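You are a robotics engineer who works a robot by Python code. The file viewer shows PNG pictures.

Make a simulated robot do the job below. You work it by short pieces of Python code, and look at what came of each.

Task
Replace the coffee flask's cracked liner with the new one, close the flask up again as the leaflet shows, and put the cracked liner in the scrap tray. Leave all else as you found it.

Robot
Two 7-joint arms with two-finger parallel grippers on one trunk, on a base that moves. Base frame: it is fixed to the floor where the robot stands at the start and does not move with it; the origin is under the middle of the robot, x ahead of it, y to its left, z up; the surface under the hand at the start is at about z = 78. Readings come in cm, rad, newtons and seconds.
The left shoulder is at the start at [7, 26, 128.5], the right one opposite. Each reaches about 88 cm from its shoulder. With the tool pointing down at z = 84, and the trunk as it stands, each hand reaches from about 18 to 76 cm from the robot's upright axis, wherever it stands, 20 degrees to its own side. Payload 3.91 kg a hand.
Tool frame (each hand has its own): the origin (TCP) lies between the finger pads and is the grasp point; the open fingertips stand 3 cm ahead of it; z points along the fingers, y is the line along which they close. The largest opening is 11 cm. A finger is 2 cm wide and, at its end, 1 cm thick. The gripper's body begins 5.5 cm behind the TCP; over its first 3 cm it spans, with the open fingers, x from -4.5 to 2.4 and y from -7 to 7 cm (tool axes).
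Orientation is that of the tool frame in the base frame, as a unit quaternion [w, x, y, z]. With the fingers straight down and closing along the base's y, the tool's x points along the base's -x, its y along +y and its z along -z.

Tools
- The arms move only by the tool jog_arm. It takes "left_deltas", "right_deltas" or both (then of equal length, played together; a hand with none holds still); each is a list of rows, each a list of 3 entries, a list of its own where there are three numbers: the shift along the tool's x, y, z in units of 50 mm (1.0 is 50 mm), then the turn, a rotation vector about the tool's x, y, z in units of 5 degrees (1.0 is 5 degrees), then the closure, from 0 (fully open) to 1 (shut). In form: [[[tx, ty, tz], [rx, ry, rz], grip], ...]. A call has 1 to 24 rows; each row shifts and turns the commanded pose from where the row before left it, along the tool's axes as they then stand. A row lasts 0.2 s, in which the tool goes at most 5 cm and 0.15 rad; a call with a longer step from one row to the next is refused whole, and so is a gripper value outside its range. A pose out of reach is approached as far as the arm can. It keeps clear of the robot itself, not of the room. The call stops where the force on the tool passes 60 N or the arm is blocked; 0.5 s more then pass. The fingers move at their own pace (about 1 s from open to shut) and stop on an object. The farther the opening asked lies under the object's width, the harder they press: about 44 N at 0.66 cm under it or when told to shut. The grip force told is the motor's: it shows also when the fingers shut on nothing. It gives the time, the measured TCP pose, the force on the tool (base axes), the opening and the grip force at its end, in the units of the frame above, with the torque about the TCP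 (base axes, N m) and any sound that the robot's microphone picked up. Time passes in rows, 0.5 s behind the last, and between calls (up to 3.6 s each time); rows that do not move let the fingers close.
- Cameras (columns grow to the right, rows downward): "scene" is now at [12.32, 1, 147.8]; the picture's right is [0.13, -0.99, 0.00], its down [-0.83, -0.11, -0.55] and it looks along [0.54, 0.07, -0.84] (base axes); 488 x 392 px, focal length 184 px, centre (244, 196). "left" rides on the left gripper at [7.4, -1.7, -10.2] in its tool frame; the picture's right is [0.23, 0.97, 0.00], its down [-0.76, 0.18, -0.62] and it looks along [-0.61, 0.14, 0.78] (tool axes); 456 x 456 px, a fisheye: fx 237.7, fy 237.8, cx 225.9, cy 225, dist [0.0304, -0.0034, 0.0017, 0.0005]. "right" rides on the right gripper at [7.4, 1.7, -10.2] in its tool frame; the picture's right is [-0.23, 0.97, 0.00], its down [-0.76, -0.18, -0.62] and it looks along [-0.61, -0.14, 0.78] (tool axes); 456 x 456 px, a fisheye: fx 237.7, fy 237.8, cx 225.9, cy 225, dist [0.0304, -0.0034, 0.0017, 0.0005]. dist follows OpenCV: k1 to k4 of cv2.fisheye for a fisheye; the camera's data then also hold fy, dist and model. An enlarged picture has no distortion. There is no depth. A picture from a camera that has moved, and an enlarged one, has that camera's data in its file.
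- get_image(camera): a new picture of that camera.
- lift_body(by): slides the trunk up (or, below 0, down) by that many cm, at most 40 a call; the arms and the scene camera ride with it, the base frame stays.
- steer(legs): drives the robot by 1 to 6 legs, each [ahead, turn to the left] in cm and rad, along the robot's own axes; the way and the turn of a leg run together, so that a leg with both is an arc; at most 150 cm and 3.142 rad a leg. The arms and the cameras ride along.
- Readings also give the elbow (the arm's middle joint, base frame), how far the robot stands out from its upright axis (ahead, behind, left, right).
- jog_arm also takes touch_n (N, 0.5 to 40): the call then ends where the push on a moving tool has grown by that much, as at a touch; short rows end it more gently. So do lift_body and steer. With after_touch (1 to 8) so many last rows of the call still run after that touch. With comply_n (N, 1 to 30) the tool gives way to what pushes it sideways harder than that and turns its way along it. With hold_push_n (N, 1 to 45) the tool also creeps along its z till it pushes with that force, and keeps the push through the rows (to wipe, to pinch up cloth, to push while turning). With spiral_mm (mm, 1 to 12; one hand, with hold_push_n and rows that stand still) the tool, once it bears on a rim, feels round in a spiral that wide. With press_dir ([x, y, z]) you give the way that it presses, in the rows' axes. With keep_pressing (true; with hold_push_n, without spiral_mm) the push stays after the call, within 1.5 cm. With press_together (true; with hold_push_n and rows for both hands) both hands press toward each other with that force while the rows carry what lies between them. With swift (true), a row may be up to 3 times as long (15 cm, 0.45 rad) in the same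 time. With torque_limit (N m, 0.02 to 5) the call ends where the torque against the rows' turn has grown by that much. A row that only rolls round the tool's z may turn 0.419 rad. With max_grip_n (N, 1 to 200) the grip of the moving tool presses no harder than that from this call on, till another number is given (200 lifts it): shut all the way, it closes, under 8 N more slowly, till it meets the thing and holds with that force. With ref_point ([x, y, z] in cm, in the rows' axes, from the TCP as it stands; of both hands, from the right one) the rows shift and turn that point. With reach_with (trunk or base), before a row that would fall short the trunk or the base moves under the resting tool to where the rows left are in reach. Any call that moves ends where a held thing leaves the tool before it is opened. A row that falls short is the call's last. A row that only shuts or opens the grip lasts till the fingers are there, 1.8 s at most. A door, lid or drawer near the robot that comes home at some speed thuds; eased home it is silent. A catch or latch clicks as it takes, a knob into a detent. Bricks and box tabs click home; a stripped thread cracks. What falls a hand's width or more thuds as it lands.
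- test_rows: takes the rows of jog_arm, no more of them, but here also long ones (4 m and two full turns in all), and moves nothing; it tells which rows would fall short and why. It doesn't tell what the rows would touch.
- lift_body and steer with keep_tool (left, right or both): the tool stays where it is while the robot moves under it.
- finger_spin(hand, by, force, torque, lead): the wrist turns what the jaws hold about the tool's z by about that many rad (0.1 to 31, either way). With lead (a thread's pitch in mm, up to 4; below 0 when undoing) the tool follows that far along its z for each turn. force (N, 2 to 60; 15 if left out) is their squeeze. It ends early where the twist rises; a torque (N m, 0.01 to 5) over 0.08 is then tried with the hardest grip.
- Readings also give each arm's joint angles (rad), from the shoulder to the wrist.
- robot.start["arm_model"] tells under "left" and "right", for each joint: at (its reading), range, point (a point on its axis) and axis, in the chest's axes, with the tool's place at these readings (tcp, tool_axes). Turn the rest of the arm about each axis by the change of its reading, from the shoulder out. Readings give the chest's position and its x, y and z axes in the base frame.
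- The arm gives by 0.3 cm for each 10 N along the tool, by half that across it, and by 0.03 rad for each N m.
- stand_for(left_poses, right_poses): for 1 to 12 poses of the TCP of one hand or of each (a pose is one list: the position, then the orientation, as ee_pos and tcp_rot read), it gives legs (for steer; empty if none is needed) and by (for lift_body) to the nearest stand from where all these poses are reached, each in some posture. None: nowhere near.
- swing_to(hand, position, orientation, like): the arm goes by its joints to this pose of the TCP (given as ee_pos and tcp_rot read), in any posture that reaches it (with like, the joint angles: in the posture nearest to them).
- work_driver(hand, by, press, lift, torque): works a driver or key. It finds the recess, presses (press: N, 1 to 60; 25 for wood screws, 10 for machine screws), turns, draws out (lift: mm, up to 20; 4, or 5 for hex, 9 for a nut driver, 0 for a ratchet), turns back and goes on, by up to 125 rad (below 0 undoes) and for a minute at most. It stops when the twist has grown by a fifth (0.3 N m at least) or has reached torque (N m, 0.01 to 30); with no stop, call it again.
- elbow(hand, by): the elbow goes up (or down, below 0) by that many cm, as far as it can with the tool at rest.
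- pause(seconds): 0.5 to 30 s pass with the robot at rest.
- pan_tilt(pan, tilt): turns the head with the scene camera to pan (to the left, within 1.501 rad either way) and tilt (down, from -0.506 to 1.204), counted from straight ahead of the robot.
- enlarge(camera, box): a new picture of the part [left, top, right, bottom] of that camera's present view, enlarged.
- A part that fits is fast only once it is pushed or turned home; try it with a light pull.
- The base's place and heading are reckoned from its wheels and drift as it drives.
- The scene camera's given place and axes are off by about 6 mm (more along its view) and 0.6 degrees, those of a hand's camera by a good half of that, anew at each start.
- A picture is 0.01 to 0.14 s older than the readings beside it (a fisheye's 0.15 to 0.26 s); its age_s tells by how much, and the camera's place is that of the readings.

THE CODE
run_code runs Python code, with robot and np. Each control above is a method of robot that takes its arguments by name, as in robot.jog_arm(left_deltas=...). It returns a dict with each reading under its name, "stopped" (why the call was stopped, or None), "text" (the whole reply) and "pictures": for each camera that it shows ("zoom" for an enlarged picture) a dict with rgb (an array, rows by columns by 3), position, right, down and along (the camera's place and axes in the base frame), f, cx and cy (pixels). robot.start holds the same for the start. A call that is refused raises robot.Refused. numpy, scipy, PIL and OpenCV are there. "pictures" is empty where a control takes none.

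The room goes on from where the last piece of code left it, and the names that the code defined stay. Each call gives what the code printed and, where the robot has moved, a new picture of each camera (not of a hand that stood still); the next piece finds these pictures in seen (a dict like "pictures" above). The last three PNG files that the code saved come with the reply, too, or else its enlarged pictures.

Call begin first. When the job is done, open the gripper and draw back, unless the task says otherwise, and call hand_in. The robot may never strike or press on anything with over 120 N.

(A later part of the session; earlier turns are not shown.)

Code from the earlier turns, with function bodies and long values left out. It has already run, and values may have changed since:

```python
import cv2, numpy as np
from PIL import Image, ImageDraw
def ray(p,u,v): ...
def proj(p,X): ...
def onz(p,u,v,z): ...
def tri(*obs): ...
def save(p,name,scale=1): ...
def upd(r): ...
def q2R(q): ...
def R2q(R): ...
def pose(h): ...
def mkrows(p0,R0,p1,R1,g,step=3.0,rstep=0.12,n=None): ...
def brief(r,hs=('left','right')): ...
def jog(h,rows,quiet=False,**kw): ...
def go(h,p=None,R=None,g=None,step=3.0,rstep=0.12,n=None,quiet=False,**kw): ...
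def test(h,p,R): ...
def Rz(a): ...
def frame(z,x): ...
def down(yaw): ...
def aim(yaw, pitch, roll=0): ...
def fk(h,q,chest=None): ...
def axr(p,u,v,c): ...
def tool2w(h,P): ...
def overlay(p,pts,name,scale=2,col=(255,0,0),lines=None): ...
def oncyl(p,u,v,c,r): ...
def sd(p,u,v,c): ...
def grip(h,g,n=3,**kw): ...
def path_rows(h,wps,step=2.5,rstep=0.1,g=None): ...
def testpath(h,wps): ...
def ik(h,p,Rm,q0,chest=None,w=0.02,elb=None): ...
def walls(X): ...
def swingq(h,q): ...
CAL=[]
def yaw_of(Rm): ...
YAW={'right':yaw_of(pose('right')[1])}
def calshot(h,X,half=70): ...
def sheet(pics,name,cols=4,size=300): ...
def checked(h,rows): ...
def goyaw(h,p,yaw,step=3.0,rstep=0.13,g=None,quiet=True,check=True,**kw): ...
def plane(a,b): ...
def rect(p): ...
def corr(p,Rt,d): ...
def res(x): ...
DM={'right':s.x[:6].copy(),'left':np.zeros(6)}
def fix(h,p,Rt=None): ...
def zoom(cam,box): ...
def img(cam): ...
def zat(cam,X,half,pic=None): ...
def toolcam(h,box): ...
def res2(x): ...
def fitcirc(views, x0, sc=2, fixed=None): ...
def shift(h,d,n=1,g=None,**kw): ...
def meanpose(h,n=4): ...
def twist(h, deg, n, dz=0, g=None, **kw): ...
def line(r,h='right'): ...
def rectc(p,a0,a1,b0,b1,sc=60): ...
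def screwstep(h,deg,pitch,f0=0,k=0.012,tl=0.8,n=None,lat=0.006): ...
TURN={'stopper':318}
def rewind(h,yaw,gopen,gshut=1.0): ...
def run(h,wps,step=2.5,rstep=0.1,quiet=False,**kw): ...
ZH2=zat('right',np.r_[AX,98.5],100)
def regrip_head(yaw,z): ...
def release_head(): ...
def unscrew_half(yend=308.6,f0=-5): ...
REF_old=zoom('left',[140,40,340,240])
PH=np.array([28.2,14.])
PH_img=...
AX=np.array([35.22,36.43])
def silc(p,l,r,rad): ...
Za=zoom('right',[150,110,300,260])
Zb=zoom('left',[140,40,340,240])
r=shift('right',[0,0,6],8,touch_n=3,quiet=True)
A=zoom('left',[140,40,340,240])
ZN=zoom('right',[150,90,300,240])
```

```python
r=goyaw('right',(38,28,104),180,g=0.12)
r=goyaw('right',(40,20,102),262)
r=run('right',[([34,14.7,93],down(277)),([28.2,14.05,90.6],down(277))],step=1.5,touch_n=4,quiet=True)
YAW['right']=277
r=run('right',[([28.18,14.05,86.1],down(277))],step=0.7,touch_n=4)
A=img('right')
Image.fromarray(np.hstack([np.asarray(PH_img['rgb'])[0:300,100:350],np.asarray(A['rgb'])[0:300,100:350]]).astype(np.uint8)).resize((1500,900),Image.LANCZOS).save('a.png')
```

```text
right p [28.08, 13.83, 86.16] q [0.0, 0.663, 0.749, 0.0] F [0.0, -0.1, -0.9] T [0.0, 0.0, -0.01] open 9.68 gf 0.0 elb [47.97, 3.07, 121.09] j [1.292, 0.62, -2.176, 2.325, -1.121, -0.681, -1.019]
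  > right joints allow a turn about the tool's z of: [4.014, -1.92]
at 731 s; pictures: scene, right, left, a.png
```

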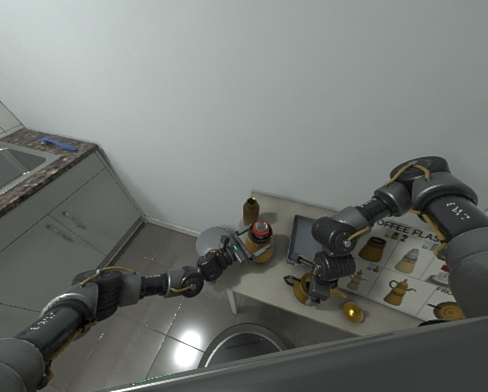

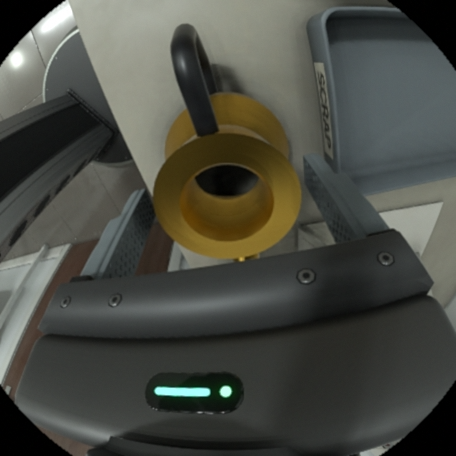

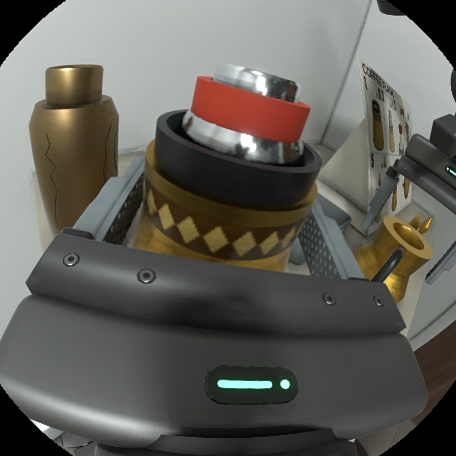

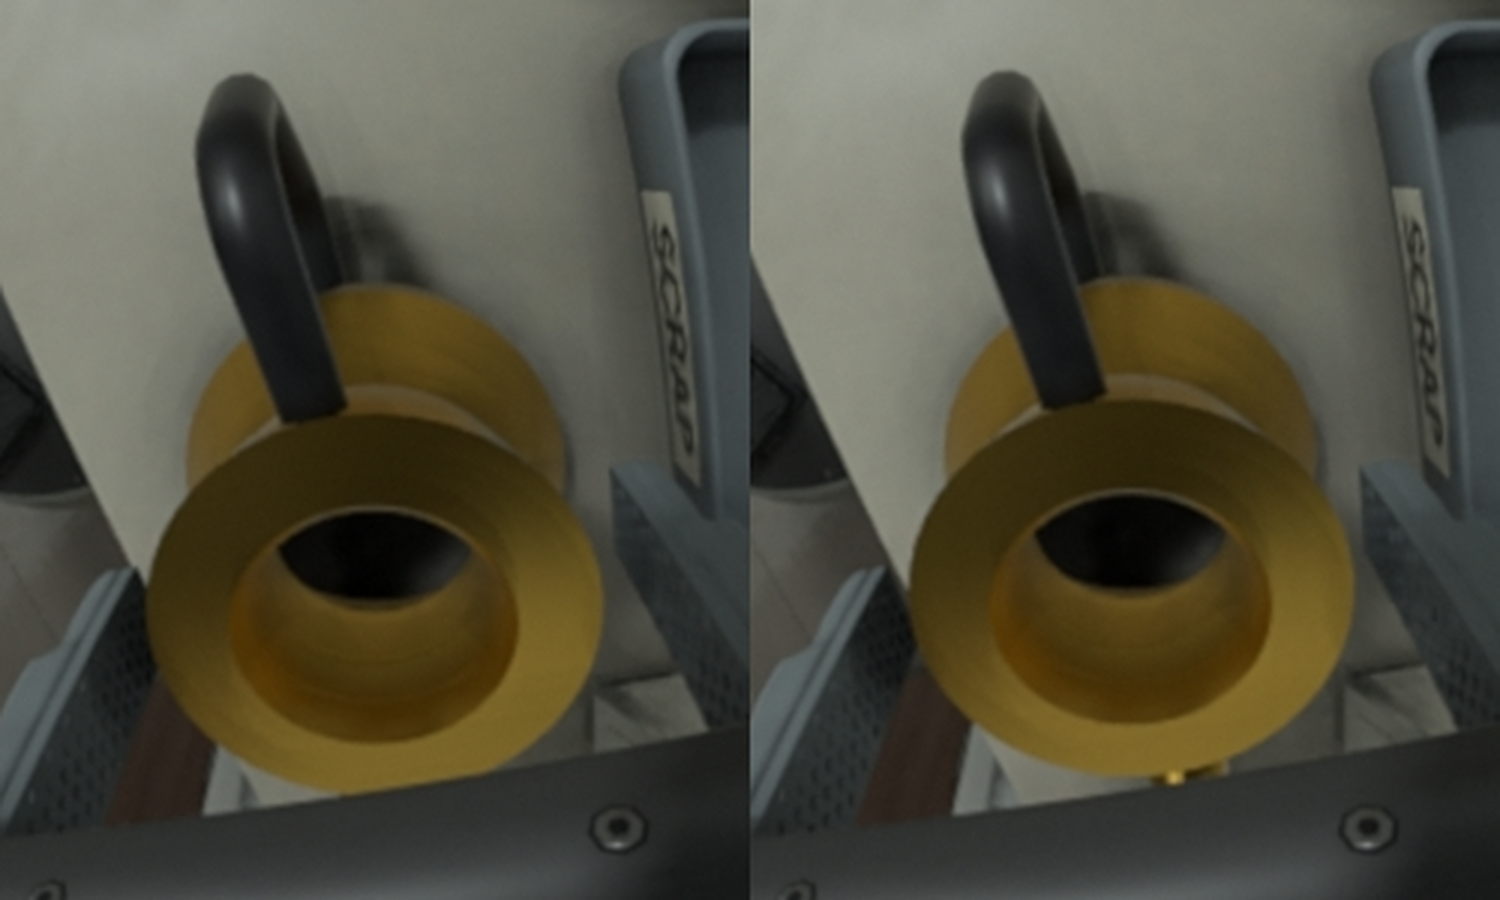

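```python
def tcam(box):
    r=robot.enlarge(camera='right',box=box)['pictures']['zoom']; q=dict(r)
    q['position']=np.array([7.4,1.7,-10.2])
    # camera axes in the tool frame, from the averaged model
    q['right'],q['down'],q['along']=CAMAX
    return corr(q,np.eye(3),DM['right'])
M=np.mean([[c[1][1].T@np.array(c[2][k]) for k in('right','down','along')] for c in CAL],0); U,_,Vt=np.linalg.svd(M); CAMAX=U@Vt; print(CAMAX)
Zt=tcam([130,100,320,290]); save(Zt,'a.png',2)
```

```text
[[-0.226  0.974 -0.   ]
 [-0.762 -0.177 -0.623]
 [-0.607 -0.141  0.782]]
at 731 s; pictures: a.png
```

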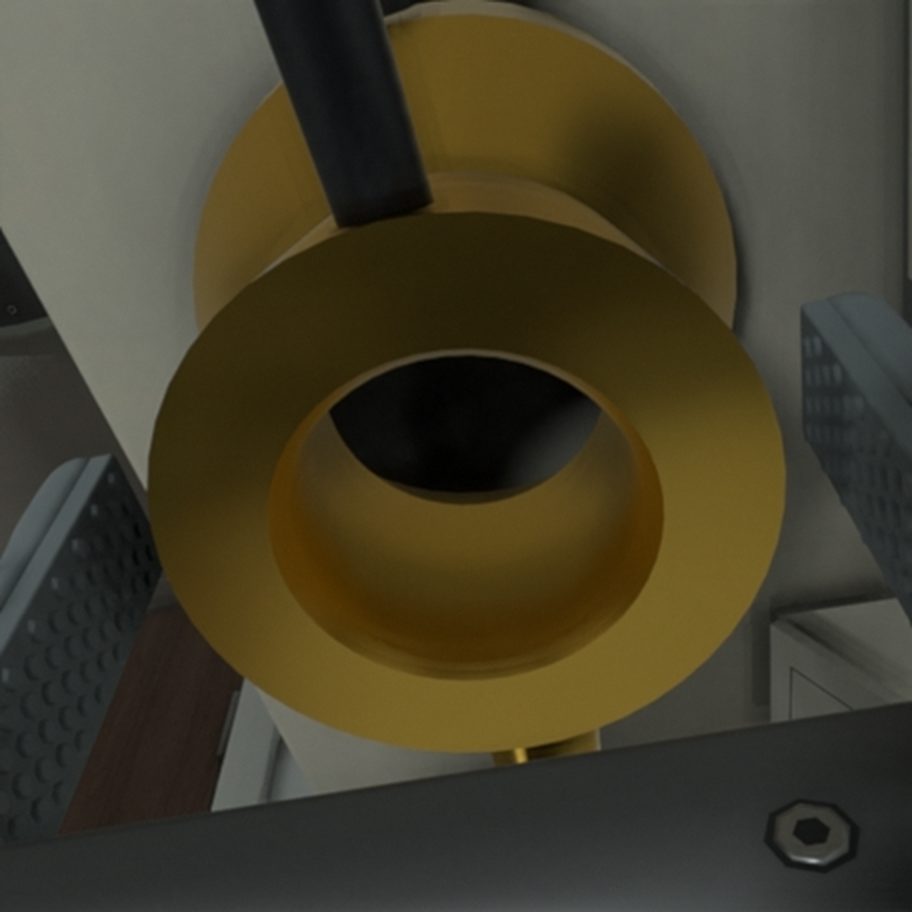

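```python
o=[(149,485),(786,485),(468,211),(466,752)]; i_=[(269,515),(664,515),(467,349),(466,679)]
for zt_ in (-0.3,0,0.3,0.6):
    print(zt_,fitcirc([(Zt,o)],[0,0,0,3.9],fixed={2:zt_}),fitcirc([(Zt,i_)],[0,0,0,2.4],fixed={2:zt_}))
# same for the first grasp picture
def totool(p,pp,Rm):
    q=dict(p); q['position']=np.array([7.4,1.7,-10.2]); q['right'],q['down'],q['along']=CAMAX; return corr(q,np.eye(3),DM['right'])
T2=totool(ZH2,None,None)
for zt_ in (-0.3,0,0.3):
    print('first',zt_,fitcirc([(T2,[(151,460),(773,460),(462,201),(440,719)])],[0,0,0,3.9],fixed={2:zt_}),fitcirc([(T2,[(268,495),(653,495),(460,335),(460,650)])],[0,0,0,2.4],fixed={2:zt_}))
```

```text
-0.3 (array([ 0.585,  0.285, -0.3  ,  3.603]), array([-0., -0.,  0.,  0.])) (array([ 0.594,  0.277, -0.3  ,  2.255]), array([ 0.,  0., -0., -0.]))
0 (array([0.388, 0.241, 0.   , 3.717]), array([-0., -0.,  0.,  0.])) (array([0.397, 0.233, 0.   , 2.327]), array([ 0.,  0., -0., -0.]))
0.3 (array([0.19 , 0.198, 0.3  , 3.832]), array([-0., -0.,  0.,  0.])) (array([0.2  , 0.19 , 0.3  , 2.398]), array([ 0.,  0., -0., -0.]))
0.6 (array([-0.008,  0.154,  0.6  ,  3.946]), array([-0., -0.,  0.,  0.])) (array([0.002, 0.146, 0.6  , 2.47 ]), array([ 0.,  0., -0., -0.]))
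first -0.3 (array([ 0.339,  0.105, -0.3  ,  3.753]), array([ 0.  ,  0.  , -0.01, -0.  ])) (array([ 0.349,  0.088, -0.3  ,  2.345]), array([ 0.01,  0.01, -0.01, -0.01]))
first 0 (array([0.133, 0.056, 0.   , 3.872]), array([ 0.01,  0.  , -0.01, -0.  ])) (array([0.143, 0.038, 0.   , 2.419]), array([ 0.01,  0.01, -0.01, -0.01]))
first 0.3 (array([-0.072,  0.007,  0.3  ,  3.991]), array([ 0.01,  0.  , -0.01, -0.  ])) (array([-0.062, -0.012,  0.3  ,  2.493]), array([ 0.01,  0.01, -0.01, -0.01]))
at 731 s; pictures: none, as the robot has not moved
```

```python
import os,glob
fs=sorted(glob.glob('*left*.png'),key=os.path.getmtime); print(len(fs),fs[-25:])
Za=zat('left',np.r_[PH,83],45); save(Za,'a.png',2)
Zb=zat('scene',np.r_[PH,83],35); save(Zb,'b.png',2)
r=upd(robot.pause(seconds=0.5)); line(r)
```

```text
0 []
yaw 277.0 p [28.02, 13.83, 86.29] F [0.2, 0.1, 0.0] T [0.0, -0.03, -0.03] op 9.68 gf 0.1| other F [-0.9, 0.0, 1.2] Tz -0.22 []
at 732 s; pictures: scene, a.png, b.png
```

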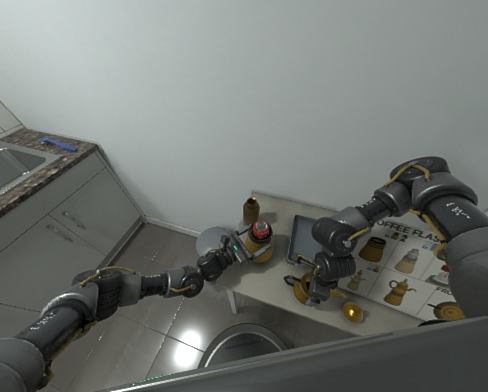

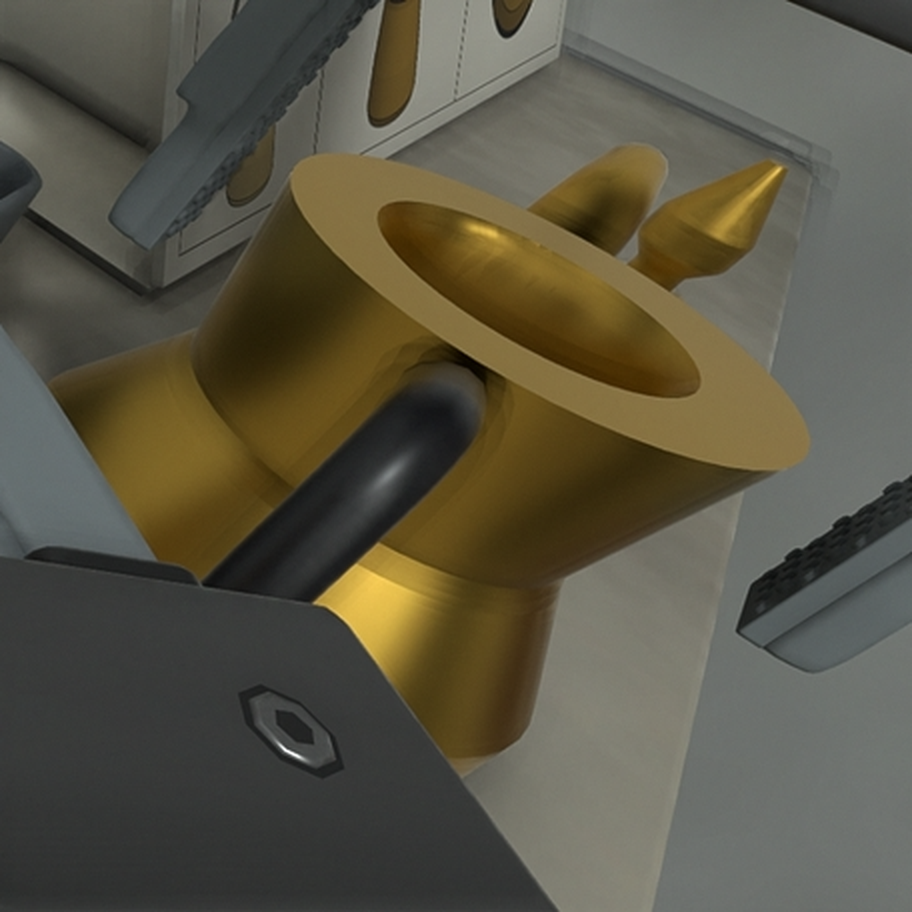

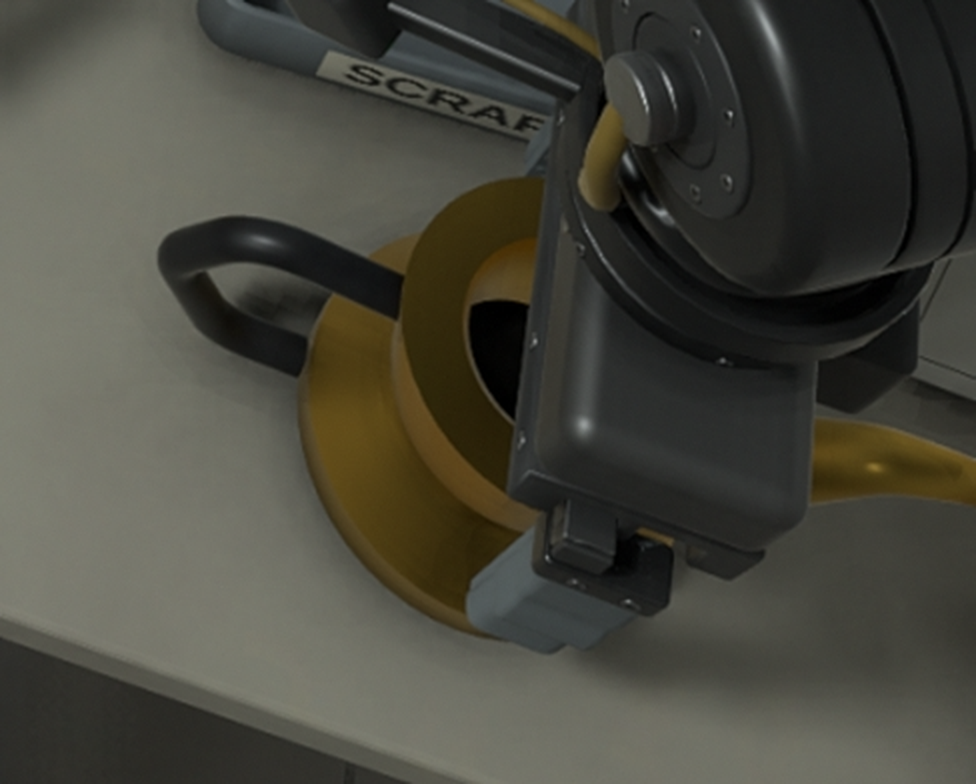

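```python
r=jog('right',[[[0.13/5/2,0.17/5/2,0.35/5/2],[0,0,0],0.12]]*2,quiet=True,touch_n=4); line(r)
r=grip('right',0.28,3,quiet=True,max_grip_n=200)
r=grip('right',1.0,4,quiet=True); line(r)
r=shift('right',[0,0,2.5],5,touch_n=7,quiet=True); line(r)
Zt=tcam([130,100,320,290]); save(Zt,'a.png',2)
```

```text
yaw 277.0 p [28.19, 14.07, 85.84] F [0.2, -0.2, 0.4] T [-0.01, -0.01, 0.04] op 9.68 gf 0.1| other F [0.7, -0.1, 0.1] Tz -0.07 []
yaw 277.0 p [28.28, 14.1, 85.92] F [-0.5, 0.0, -0.1] T [0.01, -0.09, 0.01] op 7.7 gf 43.8| other F [0.6, 0.9, 0.1] Tz -0.23 []
yaw 277.0 p [28.18, 13.95, 88.22] F [-0.2, 0.1, -2.1] T [0.0, 0.0, 0.02] op 7.7 gf 43.5| other F [-0.7, 0.7, -0.5] Tz -0.01 []
at 736 s; pictures: scene, right, a.png
```

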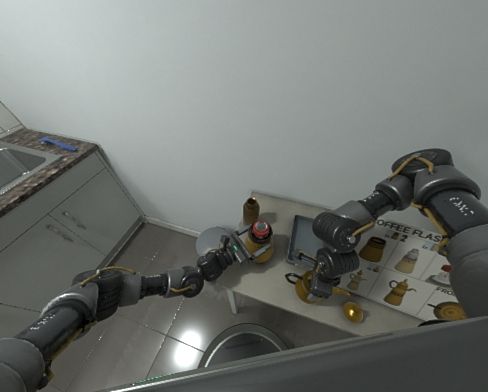

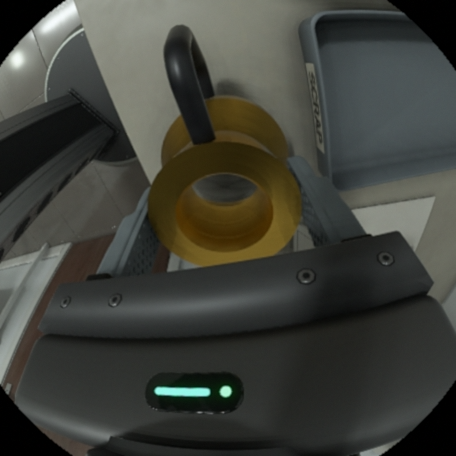

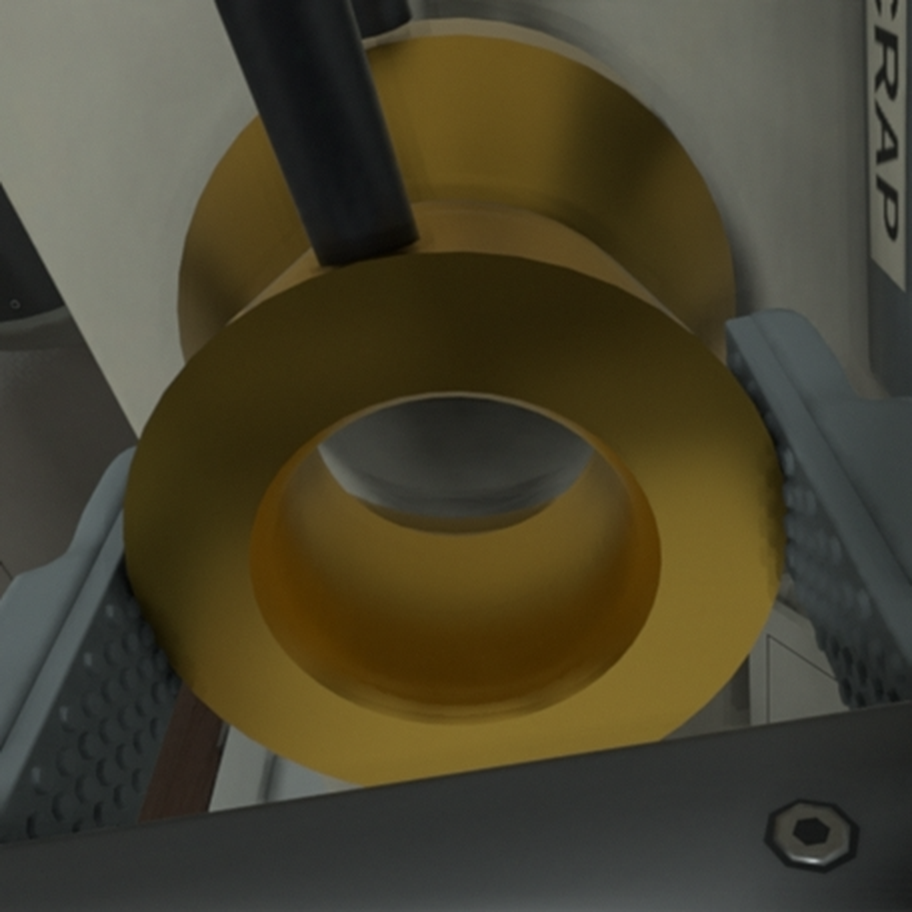

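```python
print(fitcirc([(Zt,[(251,560),(661,560),(456,391),(456,724)])],[0,0,0,2.43],fixed={3:2.43}))
for z_ in (6.4,6.7,7.0): print(z_,fitcirc([(Zt,[(178,305),(735,300),(456,35)])],[0,0,6.7,4.74],fixed={2:z_}))
r=run('right',[([34,15,95],down(277)),([39,21,106],down(295)),([35.22,36.42,107.6],down(323))],step=1.5,touch_n=6)
YAW['right']=323
r=run('right',[([35.22,36.42,104.6],down(323))],step=0.6,touch_n=3)
save(img('left'),'a.png',2)
```

```text
(array([-0.008,  0.013, -0.291,  2.43 ]), array([-0., -0.,  0.,  0.]))
6.4 (array([-0.032, -0.009,  6.4  ,  4.739]), array([-0., -0.,  0.]))
6.7 (array([-0.159, -0.04 ,  6.7  ,  4.827]), array([-0., -0.,  0.]))
7.0 (array([-0.286, -0.071,  7.   ,  4.915]), array([ 0.,  0., -0.]))
right p [35.14, 36.51, 107.86] q [0.001, 0.315, 0.949, 0.004] F [0.3, 0.1, -2.0] T [0.02, 0.02, 0.05] open 7.7 gf 43.7 elb [44.67, 15.96, 142.18] j [1.887, 0.278, -1.929, 1.963, -1.206, 0.173, -1.784]
  > right joints allow a turn about the tool's z of: [4.712, -1.222]
right p [35.17, 36.26, 104.54] q [0.0, 0.315, 0.949, -0.002] F [-0.2, 0.4, -1.7] T [-0.03, -0.02, 0.0] open 7.7 gf 43.9 elb [45.16, 17.17, 139.86] j [1.819, 0.264, -1.96, 1.937, -1.189, 0.115, -1.801]
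  > right joints allow a turn about the tool's z of: [4.712, -1.222]
at 754 s; pictures: scene, right, a.png
```

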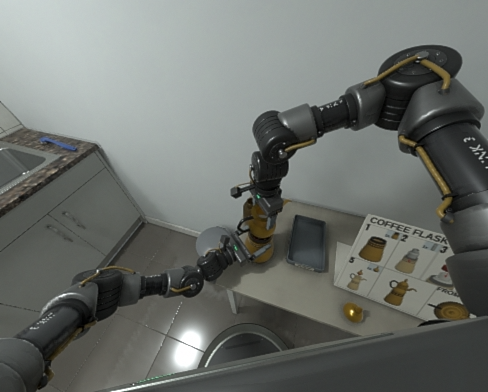

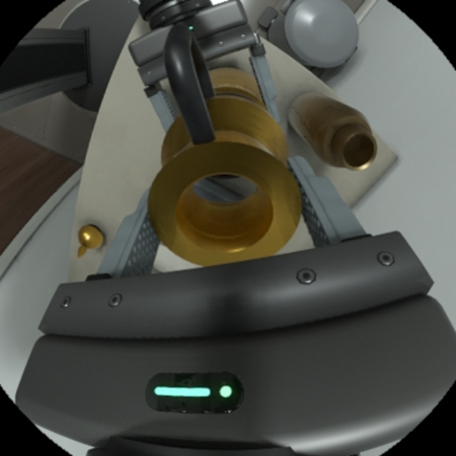

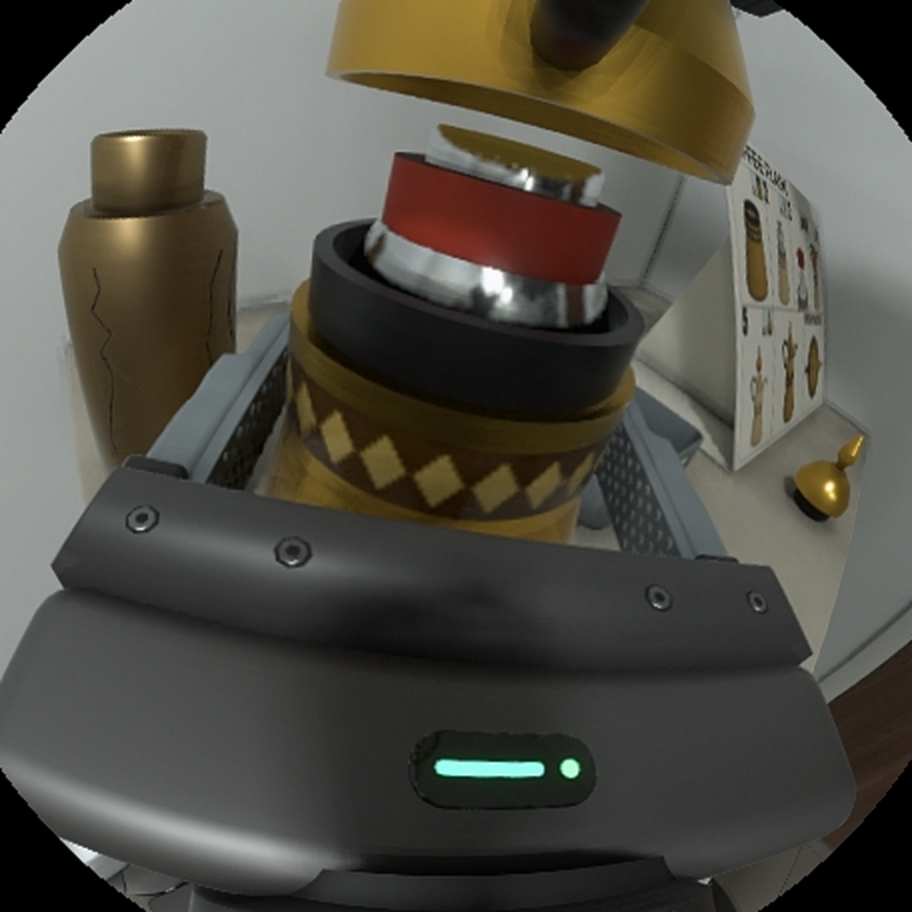

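```python
r=shift('right',[0.03,0.08,-2.9],15,touch_n=3,quiet=True); line(r)
Zb=zoom('left',[130,30,360,260]); save(Zb,'a.png',2)
Zt=tcam([150,40,300,190]); save(Zt,'b.png',2)
Zs=zat('scene',np.r_[AX,94],28); save(Zs,'c.png',2)
```

```text
yaw 323.3 p [35.3, 36.53, 101.7] F [0.1, 0.6, -2.1] T [-0.01, 0.01, 0.01] op 7.7 gf 43.3| other F [-1.9, 0.4, -0.1] Tz -0.04 []
at 758 s; pictures: scene, right, a.png, b.png, c.png
```

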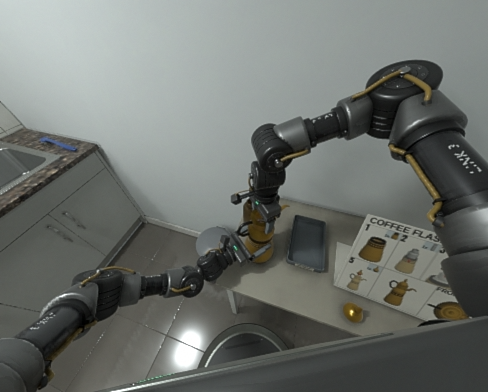

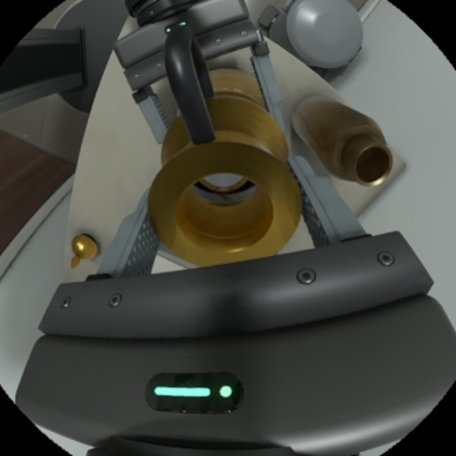

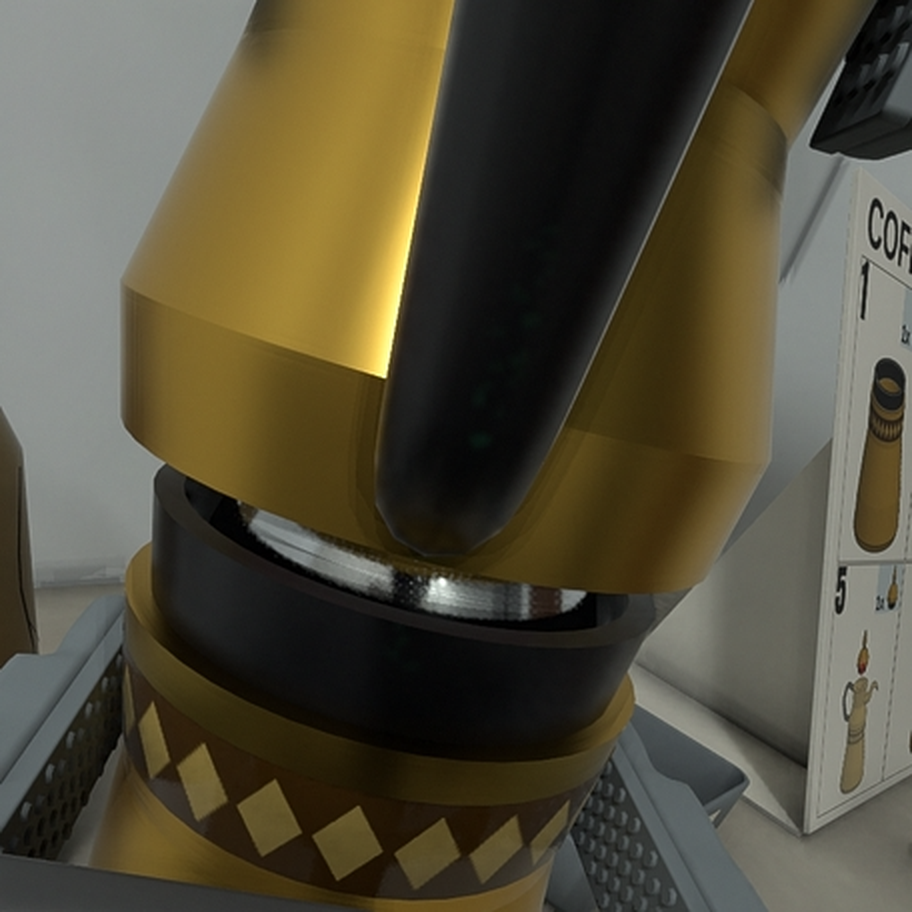

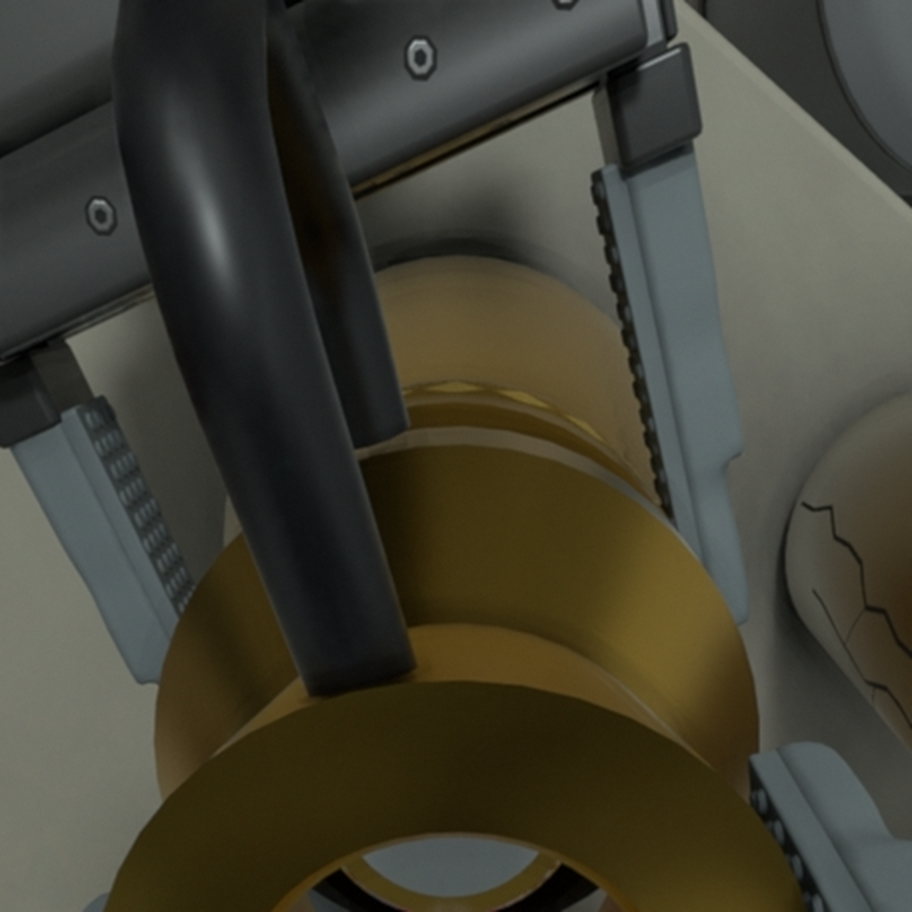

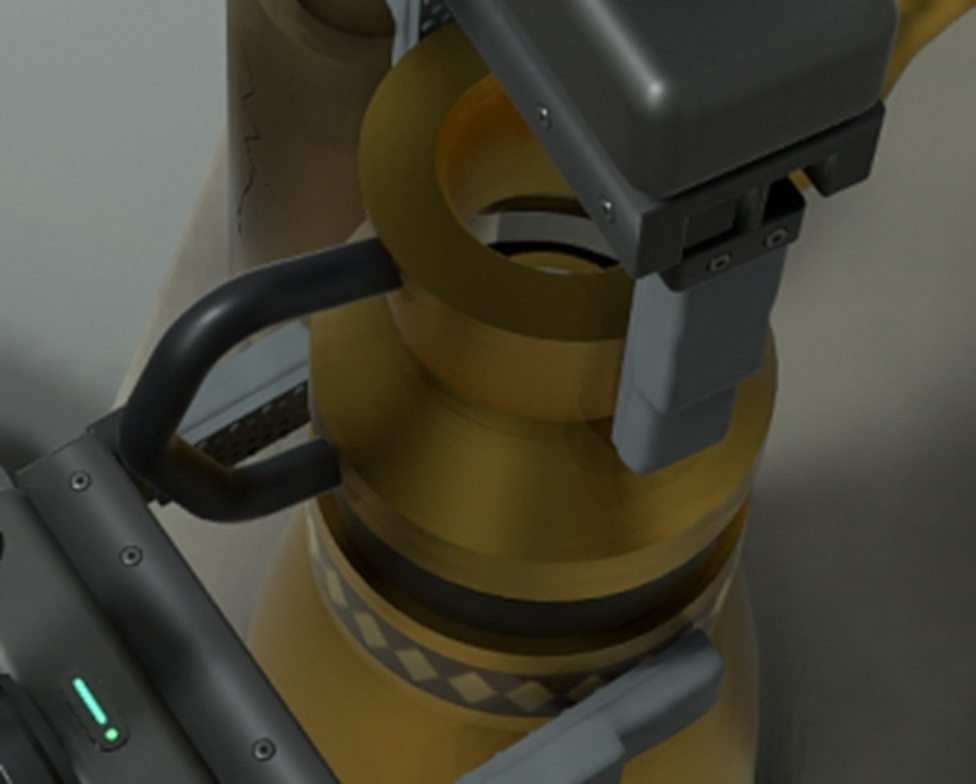

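```python
for l,r_ in [((122,410),(722,555)),((121,290),(768,465))]:
    print('skirt',silc(Zb,l,r_,4.76))
print('body',silc(Zb,(124,600),(628,725),4.76),'neck',silc(Zb,(154,500),(648,635),4.29))
print('scene skirt',silc(Zs,(310,360),(777,385),4.76),'body',silc(Zs,(307,505),(748,520),4.76))
print([axr(Zb,u/2,v/2,AX) for u,v in [(122,420),(712,572),(154,485),(655,610)]])
```

```text
skirt [35.09  36.659]
skirt [35.141 36.671]
body [35.102 36.599] neck [34.976 36.688]
scene skirt [36.055 35.644] body [35.939 35.56 ]
[(4.95, 94.02), (-4.76, 94.23), (4.47, 93.15), (-4.28, 93.38)]
at 758 s; pictures: none, as the robot has not moved
```

```python
r=shift('right',[-0.04,-0.04,-1.5],20,touch_n=5,quiet=True); line(r)
Zb=zoom('left',[130,30,360,260]); save(Zb,'a.png',2)
```

```text
STOPPED: stopped in row 18 (right hand): the force on the tool changed by as much as was asked; the commanded pose now lies on the row's line, as far along as the tool got
right p [35.16, 36.4, 100.56] q [0.001, 0.315, 0.949, -0.001] F [-1.8, -1.0, -2.0] T [0.04, -0.07, 0.03] open 7.7 gf 43.7 elb [45.28, 17.81, 136.57] j [1.744, 0.246, -2.009, 1.895, -1.147, 0.04, -1.827]
  > right joints allow a turn about the tool's z of: [4.887, -1.222]
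  > stopped in row 18 (right hand): the force on the tool changed by as much as was asked; the commanded pose now lies on the row's line, as far along as the tool got
yaw 323.3 p [35.16, 36.4, 100.56] F [-1.8, -1.0, -2.0] T [0.04, -0.07, 0.03] op 7.7 gf 43.7| other F [-0.3, 0.5, 0.6] Tz 0.02 ["stopped in row 18 (right hand): the force on the tool changed by as much as was asked; the commanded pose now lies on the row's line, as far along as the tool got"]
at 762 s; pictures: scene, right, a.png
```

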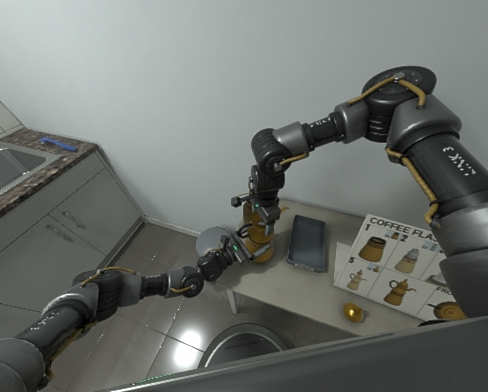

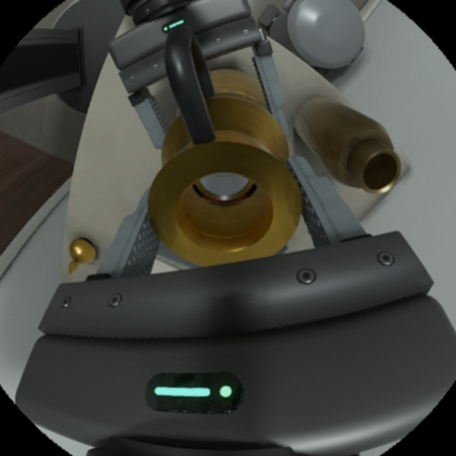

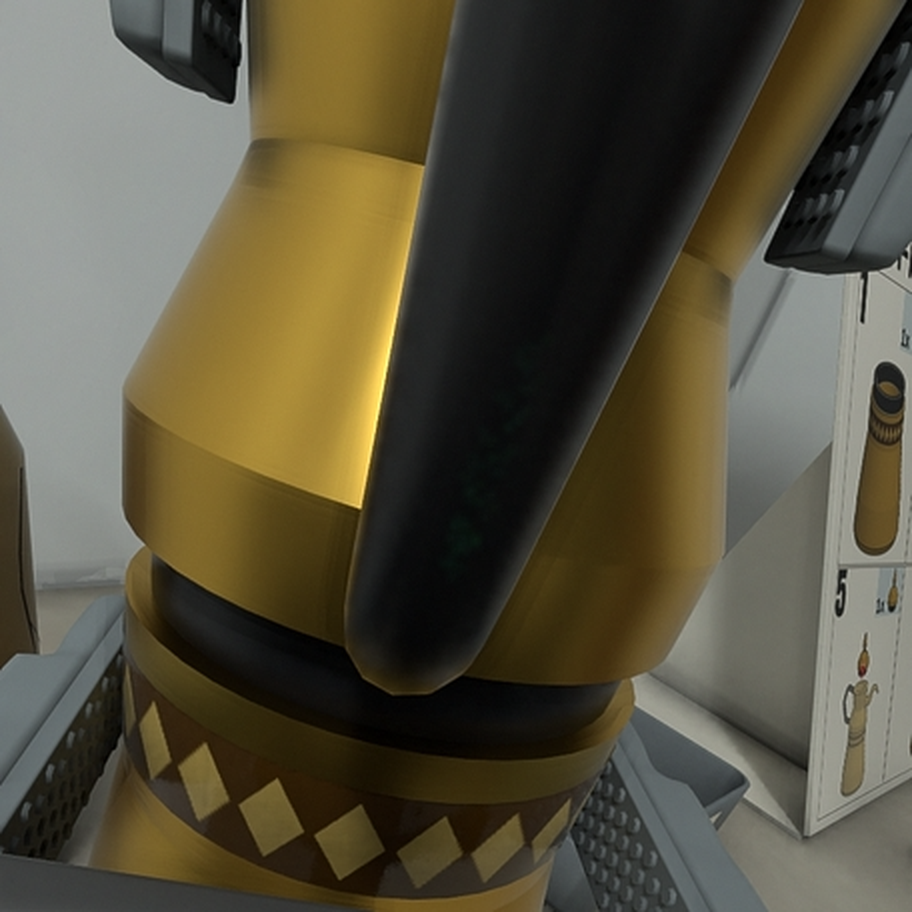

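```python
r=shift('right',[0,0,-0.15],2,quiet=True); line(r)
TURN['head_in']=0
def screw_in(key,yend,pitch,f0=3,tl=0.3,stepdeg=15):
    y0=YAW['right']; stopped=False
    while YAW['right']>yend+3:
        r=screwstep('right',-min(stepdeg,YAW['right']-yend),pitch,f0=f0,k=0.012,tl=tl); line(r)
        if r['stopped'] or 'out of reach' in r['text'] or r['right_torque'][2]>0.25: stopped=True; break
    TURN[key]+=y0-YAW['right']; print(TURN); return stopped
st=screw_in('head_in',128.6,0.4)
Zb=zoom('left',[130,30,360,260]); save(Zb,'a.png',2)
```

```text
yaw 323.3 p [35.19, 36.43, 100.57] F [-3.8, -2.5, 2.8] T [-0.03, 0.06, 0.05] op 7.7 gf 44.1| other F [2.6, 1.0, 0.1] Tz 0.01 []
yaw 308.5 p [35.16, 36.4, 100.55] F [-2.2, 1.1, 1.6] T [-0.05, -0.01, 0.05] op 7.7 gf 43.9| other F [1.2, -0.6, 0.1] Tz 0.01 []
yaw 293.4 p [35.17, 36.4, 100.53] F [-2.0, 2.4, 1.9] T [-0.05, 0.03, 0.08] op 7.7 gf 43.7| other F [1.5, -1.4, 0.8] Tz -0.03 []
yaw 278.1 p [35.17, 36.41, 100.51] F [-1.3, 1.8, 2.5] T [0.02, -0.01, 0.02] op 7.7 gf 44.1| other F [0.1, 0.6, -0.5] Tz -0.04 []
yaw 263.0 p [35.11, 36.47, 100.63] F [-2.6, 2.4, 4.7] T [-0.04, -0.05, 0.11] op 7.7 gf 44.0| other F [1.7, -0.8, 0.1] Tz -0.1 []
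yaw 248.4 p [35.11, 36.47, 100.61] F [-1.5, -0.1, 5.6] T [0.02, -0.13, 0.07] op 7.7 gf 43.6| other F [1.5, -1.1, 0.5] Tz -0.15 []
yaw 233.2 p [35.12, 36.47, 100.6] F [-0.1, 0.8, 3.9] T [0.0, 0.06, 0.06] op 7.7 gf 43.5| other F [-0.3, 0.0, 0.1] Tz -0.03 []
yaw 218.1 p [35.13, 36.47, 100.58] F [-0.2, -1.9, 4.8] T [0.25, 0.14, 0.07] op 7.7 gf 43.7| other F [0.2, -0.5, 0.4] Tz -0.05 []
yaw 203.1 p [35.33, 36.46, 100.44] F [-0.3, -2.1, 4.4] T [0.25, 0.17, 0.08] op 7.7 gf 43.8| other F [0.8, 0.7, -0.3] Tz -0.12 []
yaw 188.3 p [35.35, 36.45, 100.43] F [0.0, -1.8, 0.1] T [0.26, 0.08, 0.05] op 7.7 gf 43.8| other F [-0.6, 0.5, -0.7] Tz -0.01 []
yaw 173.5 p [35.36, 36.45, 100.41] F [-1.2, -2.5, 4.2] T [0.25, -0.05, 0.06] op 7.7 gf 43.8| other F [0.0, 0.1, 0.8] Tz -0.08 []
yaw 158.0 p [35.35, 36.41, 100.39] F [-0.9, 0.3, 2.8] T [0.36, -0.14, 0.06] op 7.7 gf 43.7| other F [0.8, 1.8, 0.6] Tz -0.14 []
yaw 143.2 p [35.28, 36.56, 100.54] F [-0.1, -2.2, 3.1] T [0.33, -0.18, 0.09] op 7.7 gf 43.6| other F [-0.3, 1.6, -0.6] Tz 0.0 []
yaw 128.6 p [35.26, 36.54, 100.51] F [1.3, -0.1, 3.9] T [0.2, -0.26, 0.06] op 7.7 gf 43.3| other F [0.2, 1.2, -0.9] Tz -0.28 []
{'stopper': np.float64(723.0415422660335), 'head': np.float64(1094.3103981608965), 'head_in': np.float64(194.71418131992266)}
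at 774 s; pictures: scene, right, a.png
```

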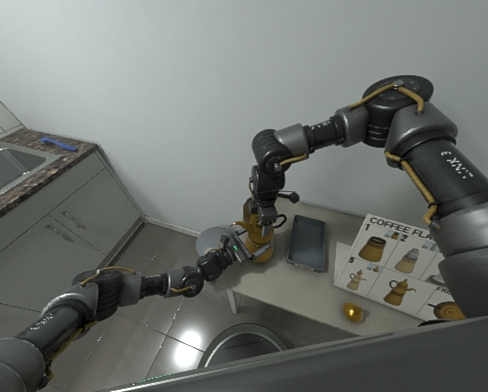

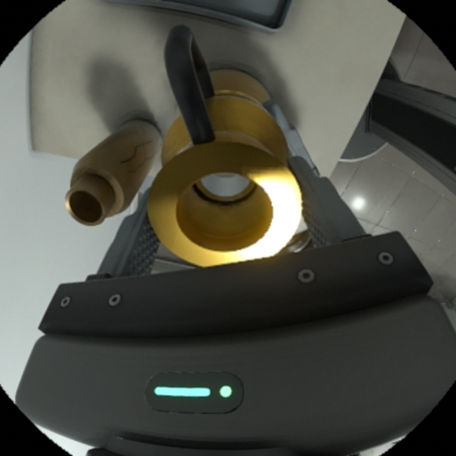

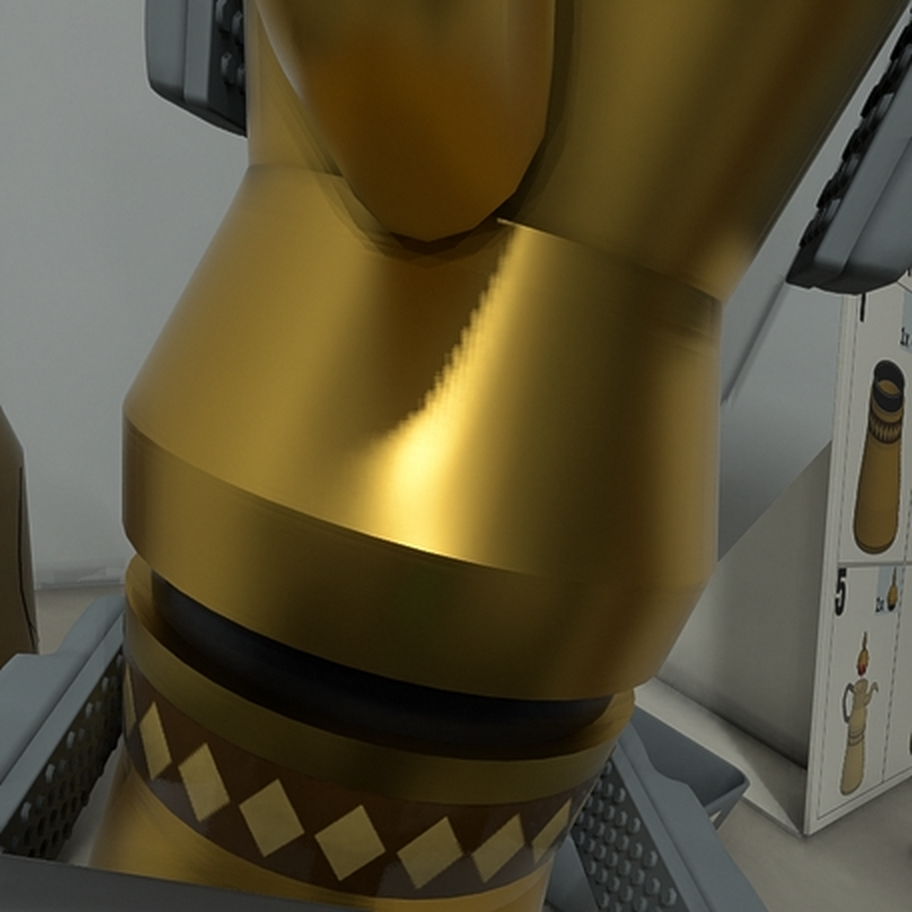

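```python
r=shift('right',[0,0,0.45],5,quiet=True); line(r)
eng=r['right_contact_force'][2]<-5
r=shift('right',[0,0,-0.33],3,quiet=True); line(r)
print('engaged',eng)
if eng:
    for k in range(2):
        zg=99.4+0.4*(1094-TURN['head_in'])/360
        release_head(); r=regrip_head(308.6,zg)
        st=screw_in('head_in',128.6,0.4,f0=1)
        if st: break
Zb=zoom('left',[130,30,360,260]); save(Zb,'a.png',2)
```

```text
yaw 128.6 p [35.31, 36.45, 100.44] F [0.3, 1.6, -11.5] T [0.14, -0.19, 0.01] op 7.7 gf 43.8| other F [-0.9, -2.0, 1.8] Tz -0.01 []
yaw 128.6 p [35.29, 36.47, 100.43] F [1.3, -1.0, -3.8] T [0.11, -0.24, 0.01] op 7.7 gf 43.5| other F [-0.2, -0.7, 1.1] Tz 0.0 []
engaged True
yaw 308.4 p [35.3, 36.45, 100.41] F [0.2, -3.4, 0.5] T [0.03, -0.01, 0.0] op 7.72 gf 40.6| other F [1.5, 2.2, 1.2] Tz 0.0 []
yaw 293.9 p [35.26, 36.41, 100.38] F [-2.3, -1.2, 0.6] T [-0.04, -0.13, 0.08] op 7.72 gf 40.8| other F [0.8, 0.9, 0.8] Tz -0.19 []
yaw 278.9 p [35.28, 36.42, 100.38] F [-3.1, -2.1, 0.5] T [0.02, 0.03, 0.05] op 7.72 gf 40.4| other F [2.6, 1.8, 0.7] Tz -0.05 []
yaw 263.7 p [35.25, 36.42, 100.37] F [-4.4, -1.7, -0.3] T [-0.03, -0.29, 0.07] op 7.72 gf 40.2| other F [1.8, 0.5, 0.3] Tz 0.03 []
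yaw 248.9 p [35.26, 36.28, 100.24] F [-2.5, -2.9, -0.3] T [0.01, 0.13, 0.07] op 7.72 gf 40.3| other F [1.7, 2.7, 0.3] Tz -0.05 []
yaw 233.6 p [35.13, 36.29, 100.2] F [-2.3, 1.1, -0.4] T [-0.09, -0.13, 0.06] op 7.72 gf 40.2| other F [2.0, 0.4, 0.9] Tz -0.07 []
yaw 218.8 p [35.15, 36.31, 100.2] F [-3.3, 0.4, 0.0] T [0.09, 0.12, 0.06] op 7.72 gf 40.5| other F [2.4, -0.8, -0.2] Tz 0.01 []
yaw 203.8 p [35.11, 36.3, 100.18] F [-3.4, 2.5, 1.2] T [0.03, 0.09, 0.1] op 7.72 gf 40.8| other F [1.4, -1.1, 2.0] Tz -0.01 []
yaw 188.8 p [35.1, 36.33, 100.29] F [-3.7, 1.6, 0.3] T [-0.01, -0.01, 0.1] op 7.72 gf 40.6| other F [2.1, 0.3, 1.4] Tz -0.03 []
yaw 173.6 p [35.07, 36.38, 100.27] F [-2.1, 2.1, 2.1] T [-0.06, -0.02, 0.08] op 7.72 gf 40.4| other F [2.0, -0.1, 0.1] Tz -0.05 []
yaw 158.8 p [35.11, 36.37, 100.27] F [-2.1, 2.3, -1.0] T [0.02, -0.02, 0.07] op 7.72 gf 40.6| other F [3.0, -1.3, 0.5] Tz 0.03 []
yaw 143.6 p [35.15, 36.38, 100.25] F [-2.2, 2.7, 0.6] T [0.02, 0.07, 0.1] op 7.72 gf 40.7| other F [2.4, -1.3, 0.8] Tz -0.03 []
yaw 128.7 p [35.13, 36.49, 100.06] F [-0.2, 2.8, -0.3] T [-0.07, -0.01, 0.04] op 7.72 gf 41.0| other F [0.9, -1.3, 0.9] Tz -0.07 []
{'stopper': np.float64(723.0415422660335), 'head': np.float64(1094.3103981608965), 'head_in': np.float64(374.4575566094184)}
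yaw 308.7 p [35.21, 36.37, 100.09] F [3.6, 0.1, 1.3] T [0.01, 0.07, 0.01] op 7.68 gf 40.7| other F [0.4, 1.0, 0.2] Tz 0.02 []
yaw 293.5 p [35.2, 36.35, 100.07] F [0.0, 0.0, -2.6] T [-0.01, 0.0, 0.01] op 7.68 gf 40.2| other F [0.1, 2.1, 1.0] Tz 0.06 []
yaw 278.6 p [35.23, 36.36, 100.07] F [-1.7, -1.0, -0.1] T [0.03, -0.04, 0.09] op 7.68 gf 40.6| other F [1.2, 1.8, 0.9] Tz 0.01 []
yaw 263.7 p [35.17, 36.4, 100.05] F [-0.4, -3.2, 0.4] T [-0.02, -0.01, 0.11] op 7.68 gf 40.4| other F [1.1, 2.0, 0.5] Tz -0.04 []
yaw 248.5 p [35.21, 36.43, 99.94] F [-1.7, -0.8, 0.9] T [-0.02, 0.01, 0.09] op 7.68 gf 40.4| other F [1.4, 0.7, 0.8] Tz -0.04 []
yaw 233.2 p [35.19, 36.44, 99.92] F [-1.9, -1.4, 0.2] T [0.01, 0.03, 0.04] op 7.68 gf 40.2| other F [1.5, 1.4, -0.2] Tz 0.02 []
yaw 218.4 p [35.16, 36.45, 99.9] F [-0.9, -0.5, 0.9] T [-0.04, -0.05, 0.09] op 7.68 gf 40.7| other F [0.8, 1.8, 0.2] Tz 0.04 []
yaw 203.7 p [35.17, 36.45, 99.89] F [-2.4, 0.7, 0.4] T [0.02, 0.03, 0.1] op 7.68 gf 40.2| other F [1.8, 0.4, 0.8] Tz -0.01 []
yaw 188.4 p [35.13, 36.39, 99.98] F [-2.7, 1.3, -0.6] T [0.03, -0.01, 0.06] op 7.68 gf 40.8| other F [1.5, 0.0, 1.6] Tz -0.01 []
yaw 173.5 p [35.08, 36.48, 99.92] F [-1.8, -0.2, -0.7] T [0.0, -0.04, 0.06] op 7.68 gf 40.2| other F [1.5, -0.2, 0.3] Tz 0.01 []
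yaw 158.5 p [35.07, 36.48, 99.91] F [0.4, 3.0, -0.1] T [-0.01, 0.01, 0.07] op 7.68 gf 40.2| other F [0.4, -0.7, 0.6] Tz 0.03 []
yaw 143.4 p [35.07, 36.47, 99.89] F [0.0, 3.3, -0.5] T [-0.05, 0.02, 0.1] op 7.68 gf 40.7| other F [-0.2, -0.7, 2.2] Tz -0.13 []
yaw 128.5 p [35.09, 36.51, 99.87] F [0.6, 2.6, -0.4] T [-0.02, -0.03, 0.06] op 7.68 gf 40.6| other F [0.8, -0.2, 1.1] Tz -0.09 []
{'stopper': np.float64(723.0415422660335), 'head': np.float64(1094.3103981608965), 'head_in': np.float64(554.663964370323)}
at 831 s; pictures: scene, right, left, a.png
```

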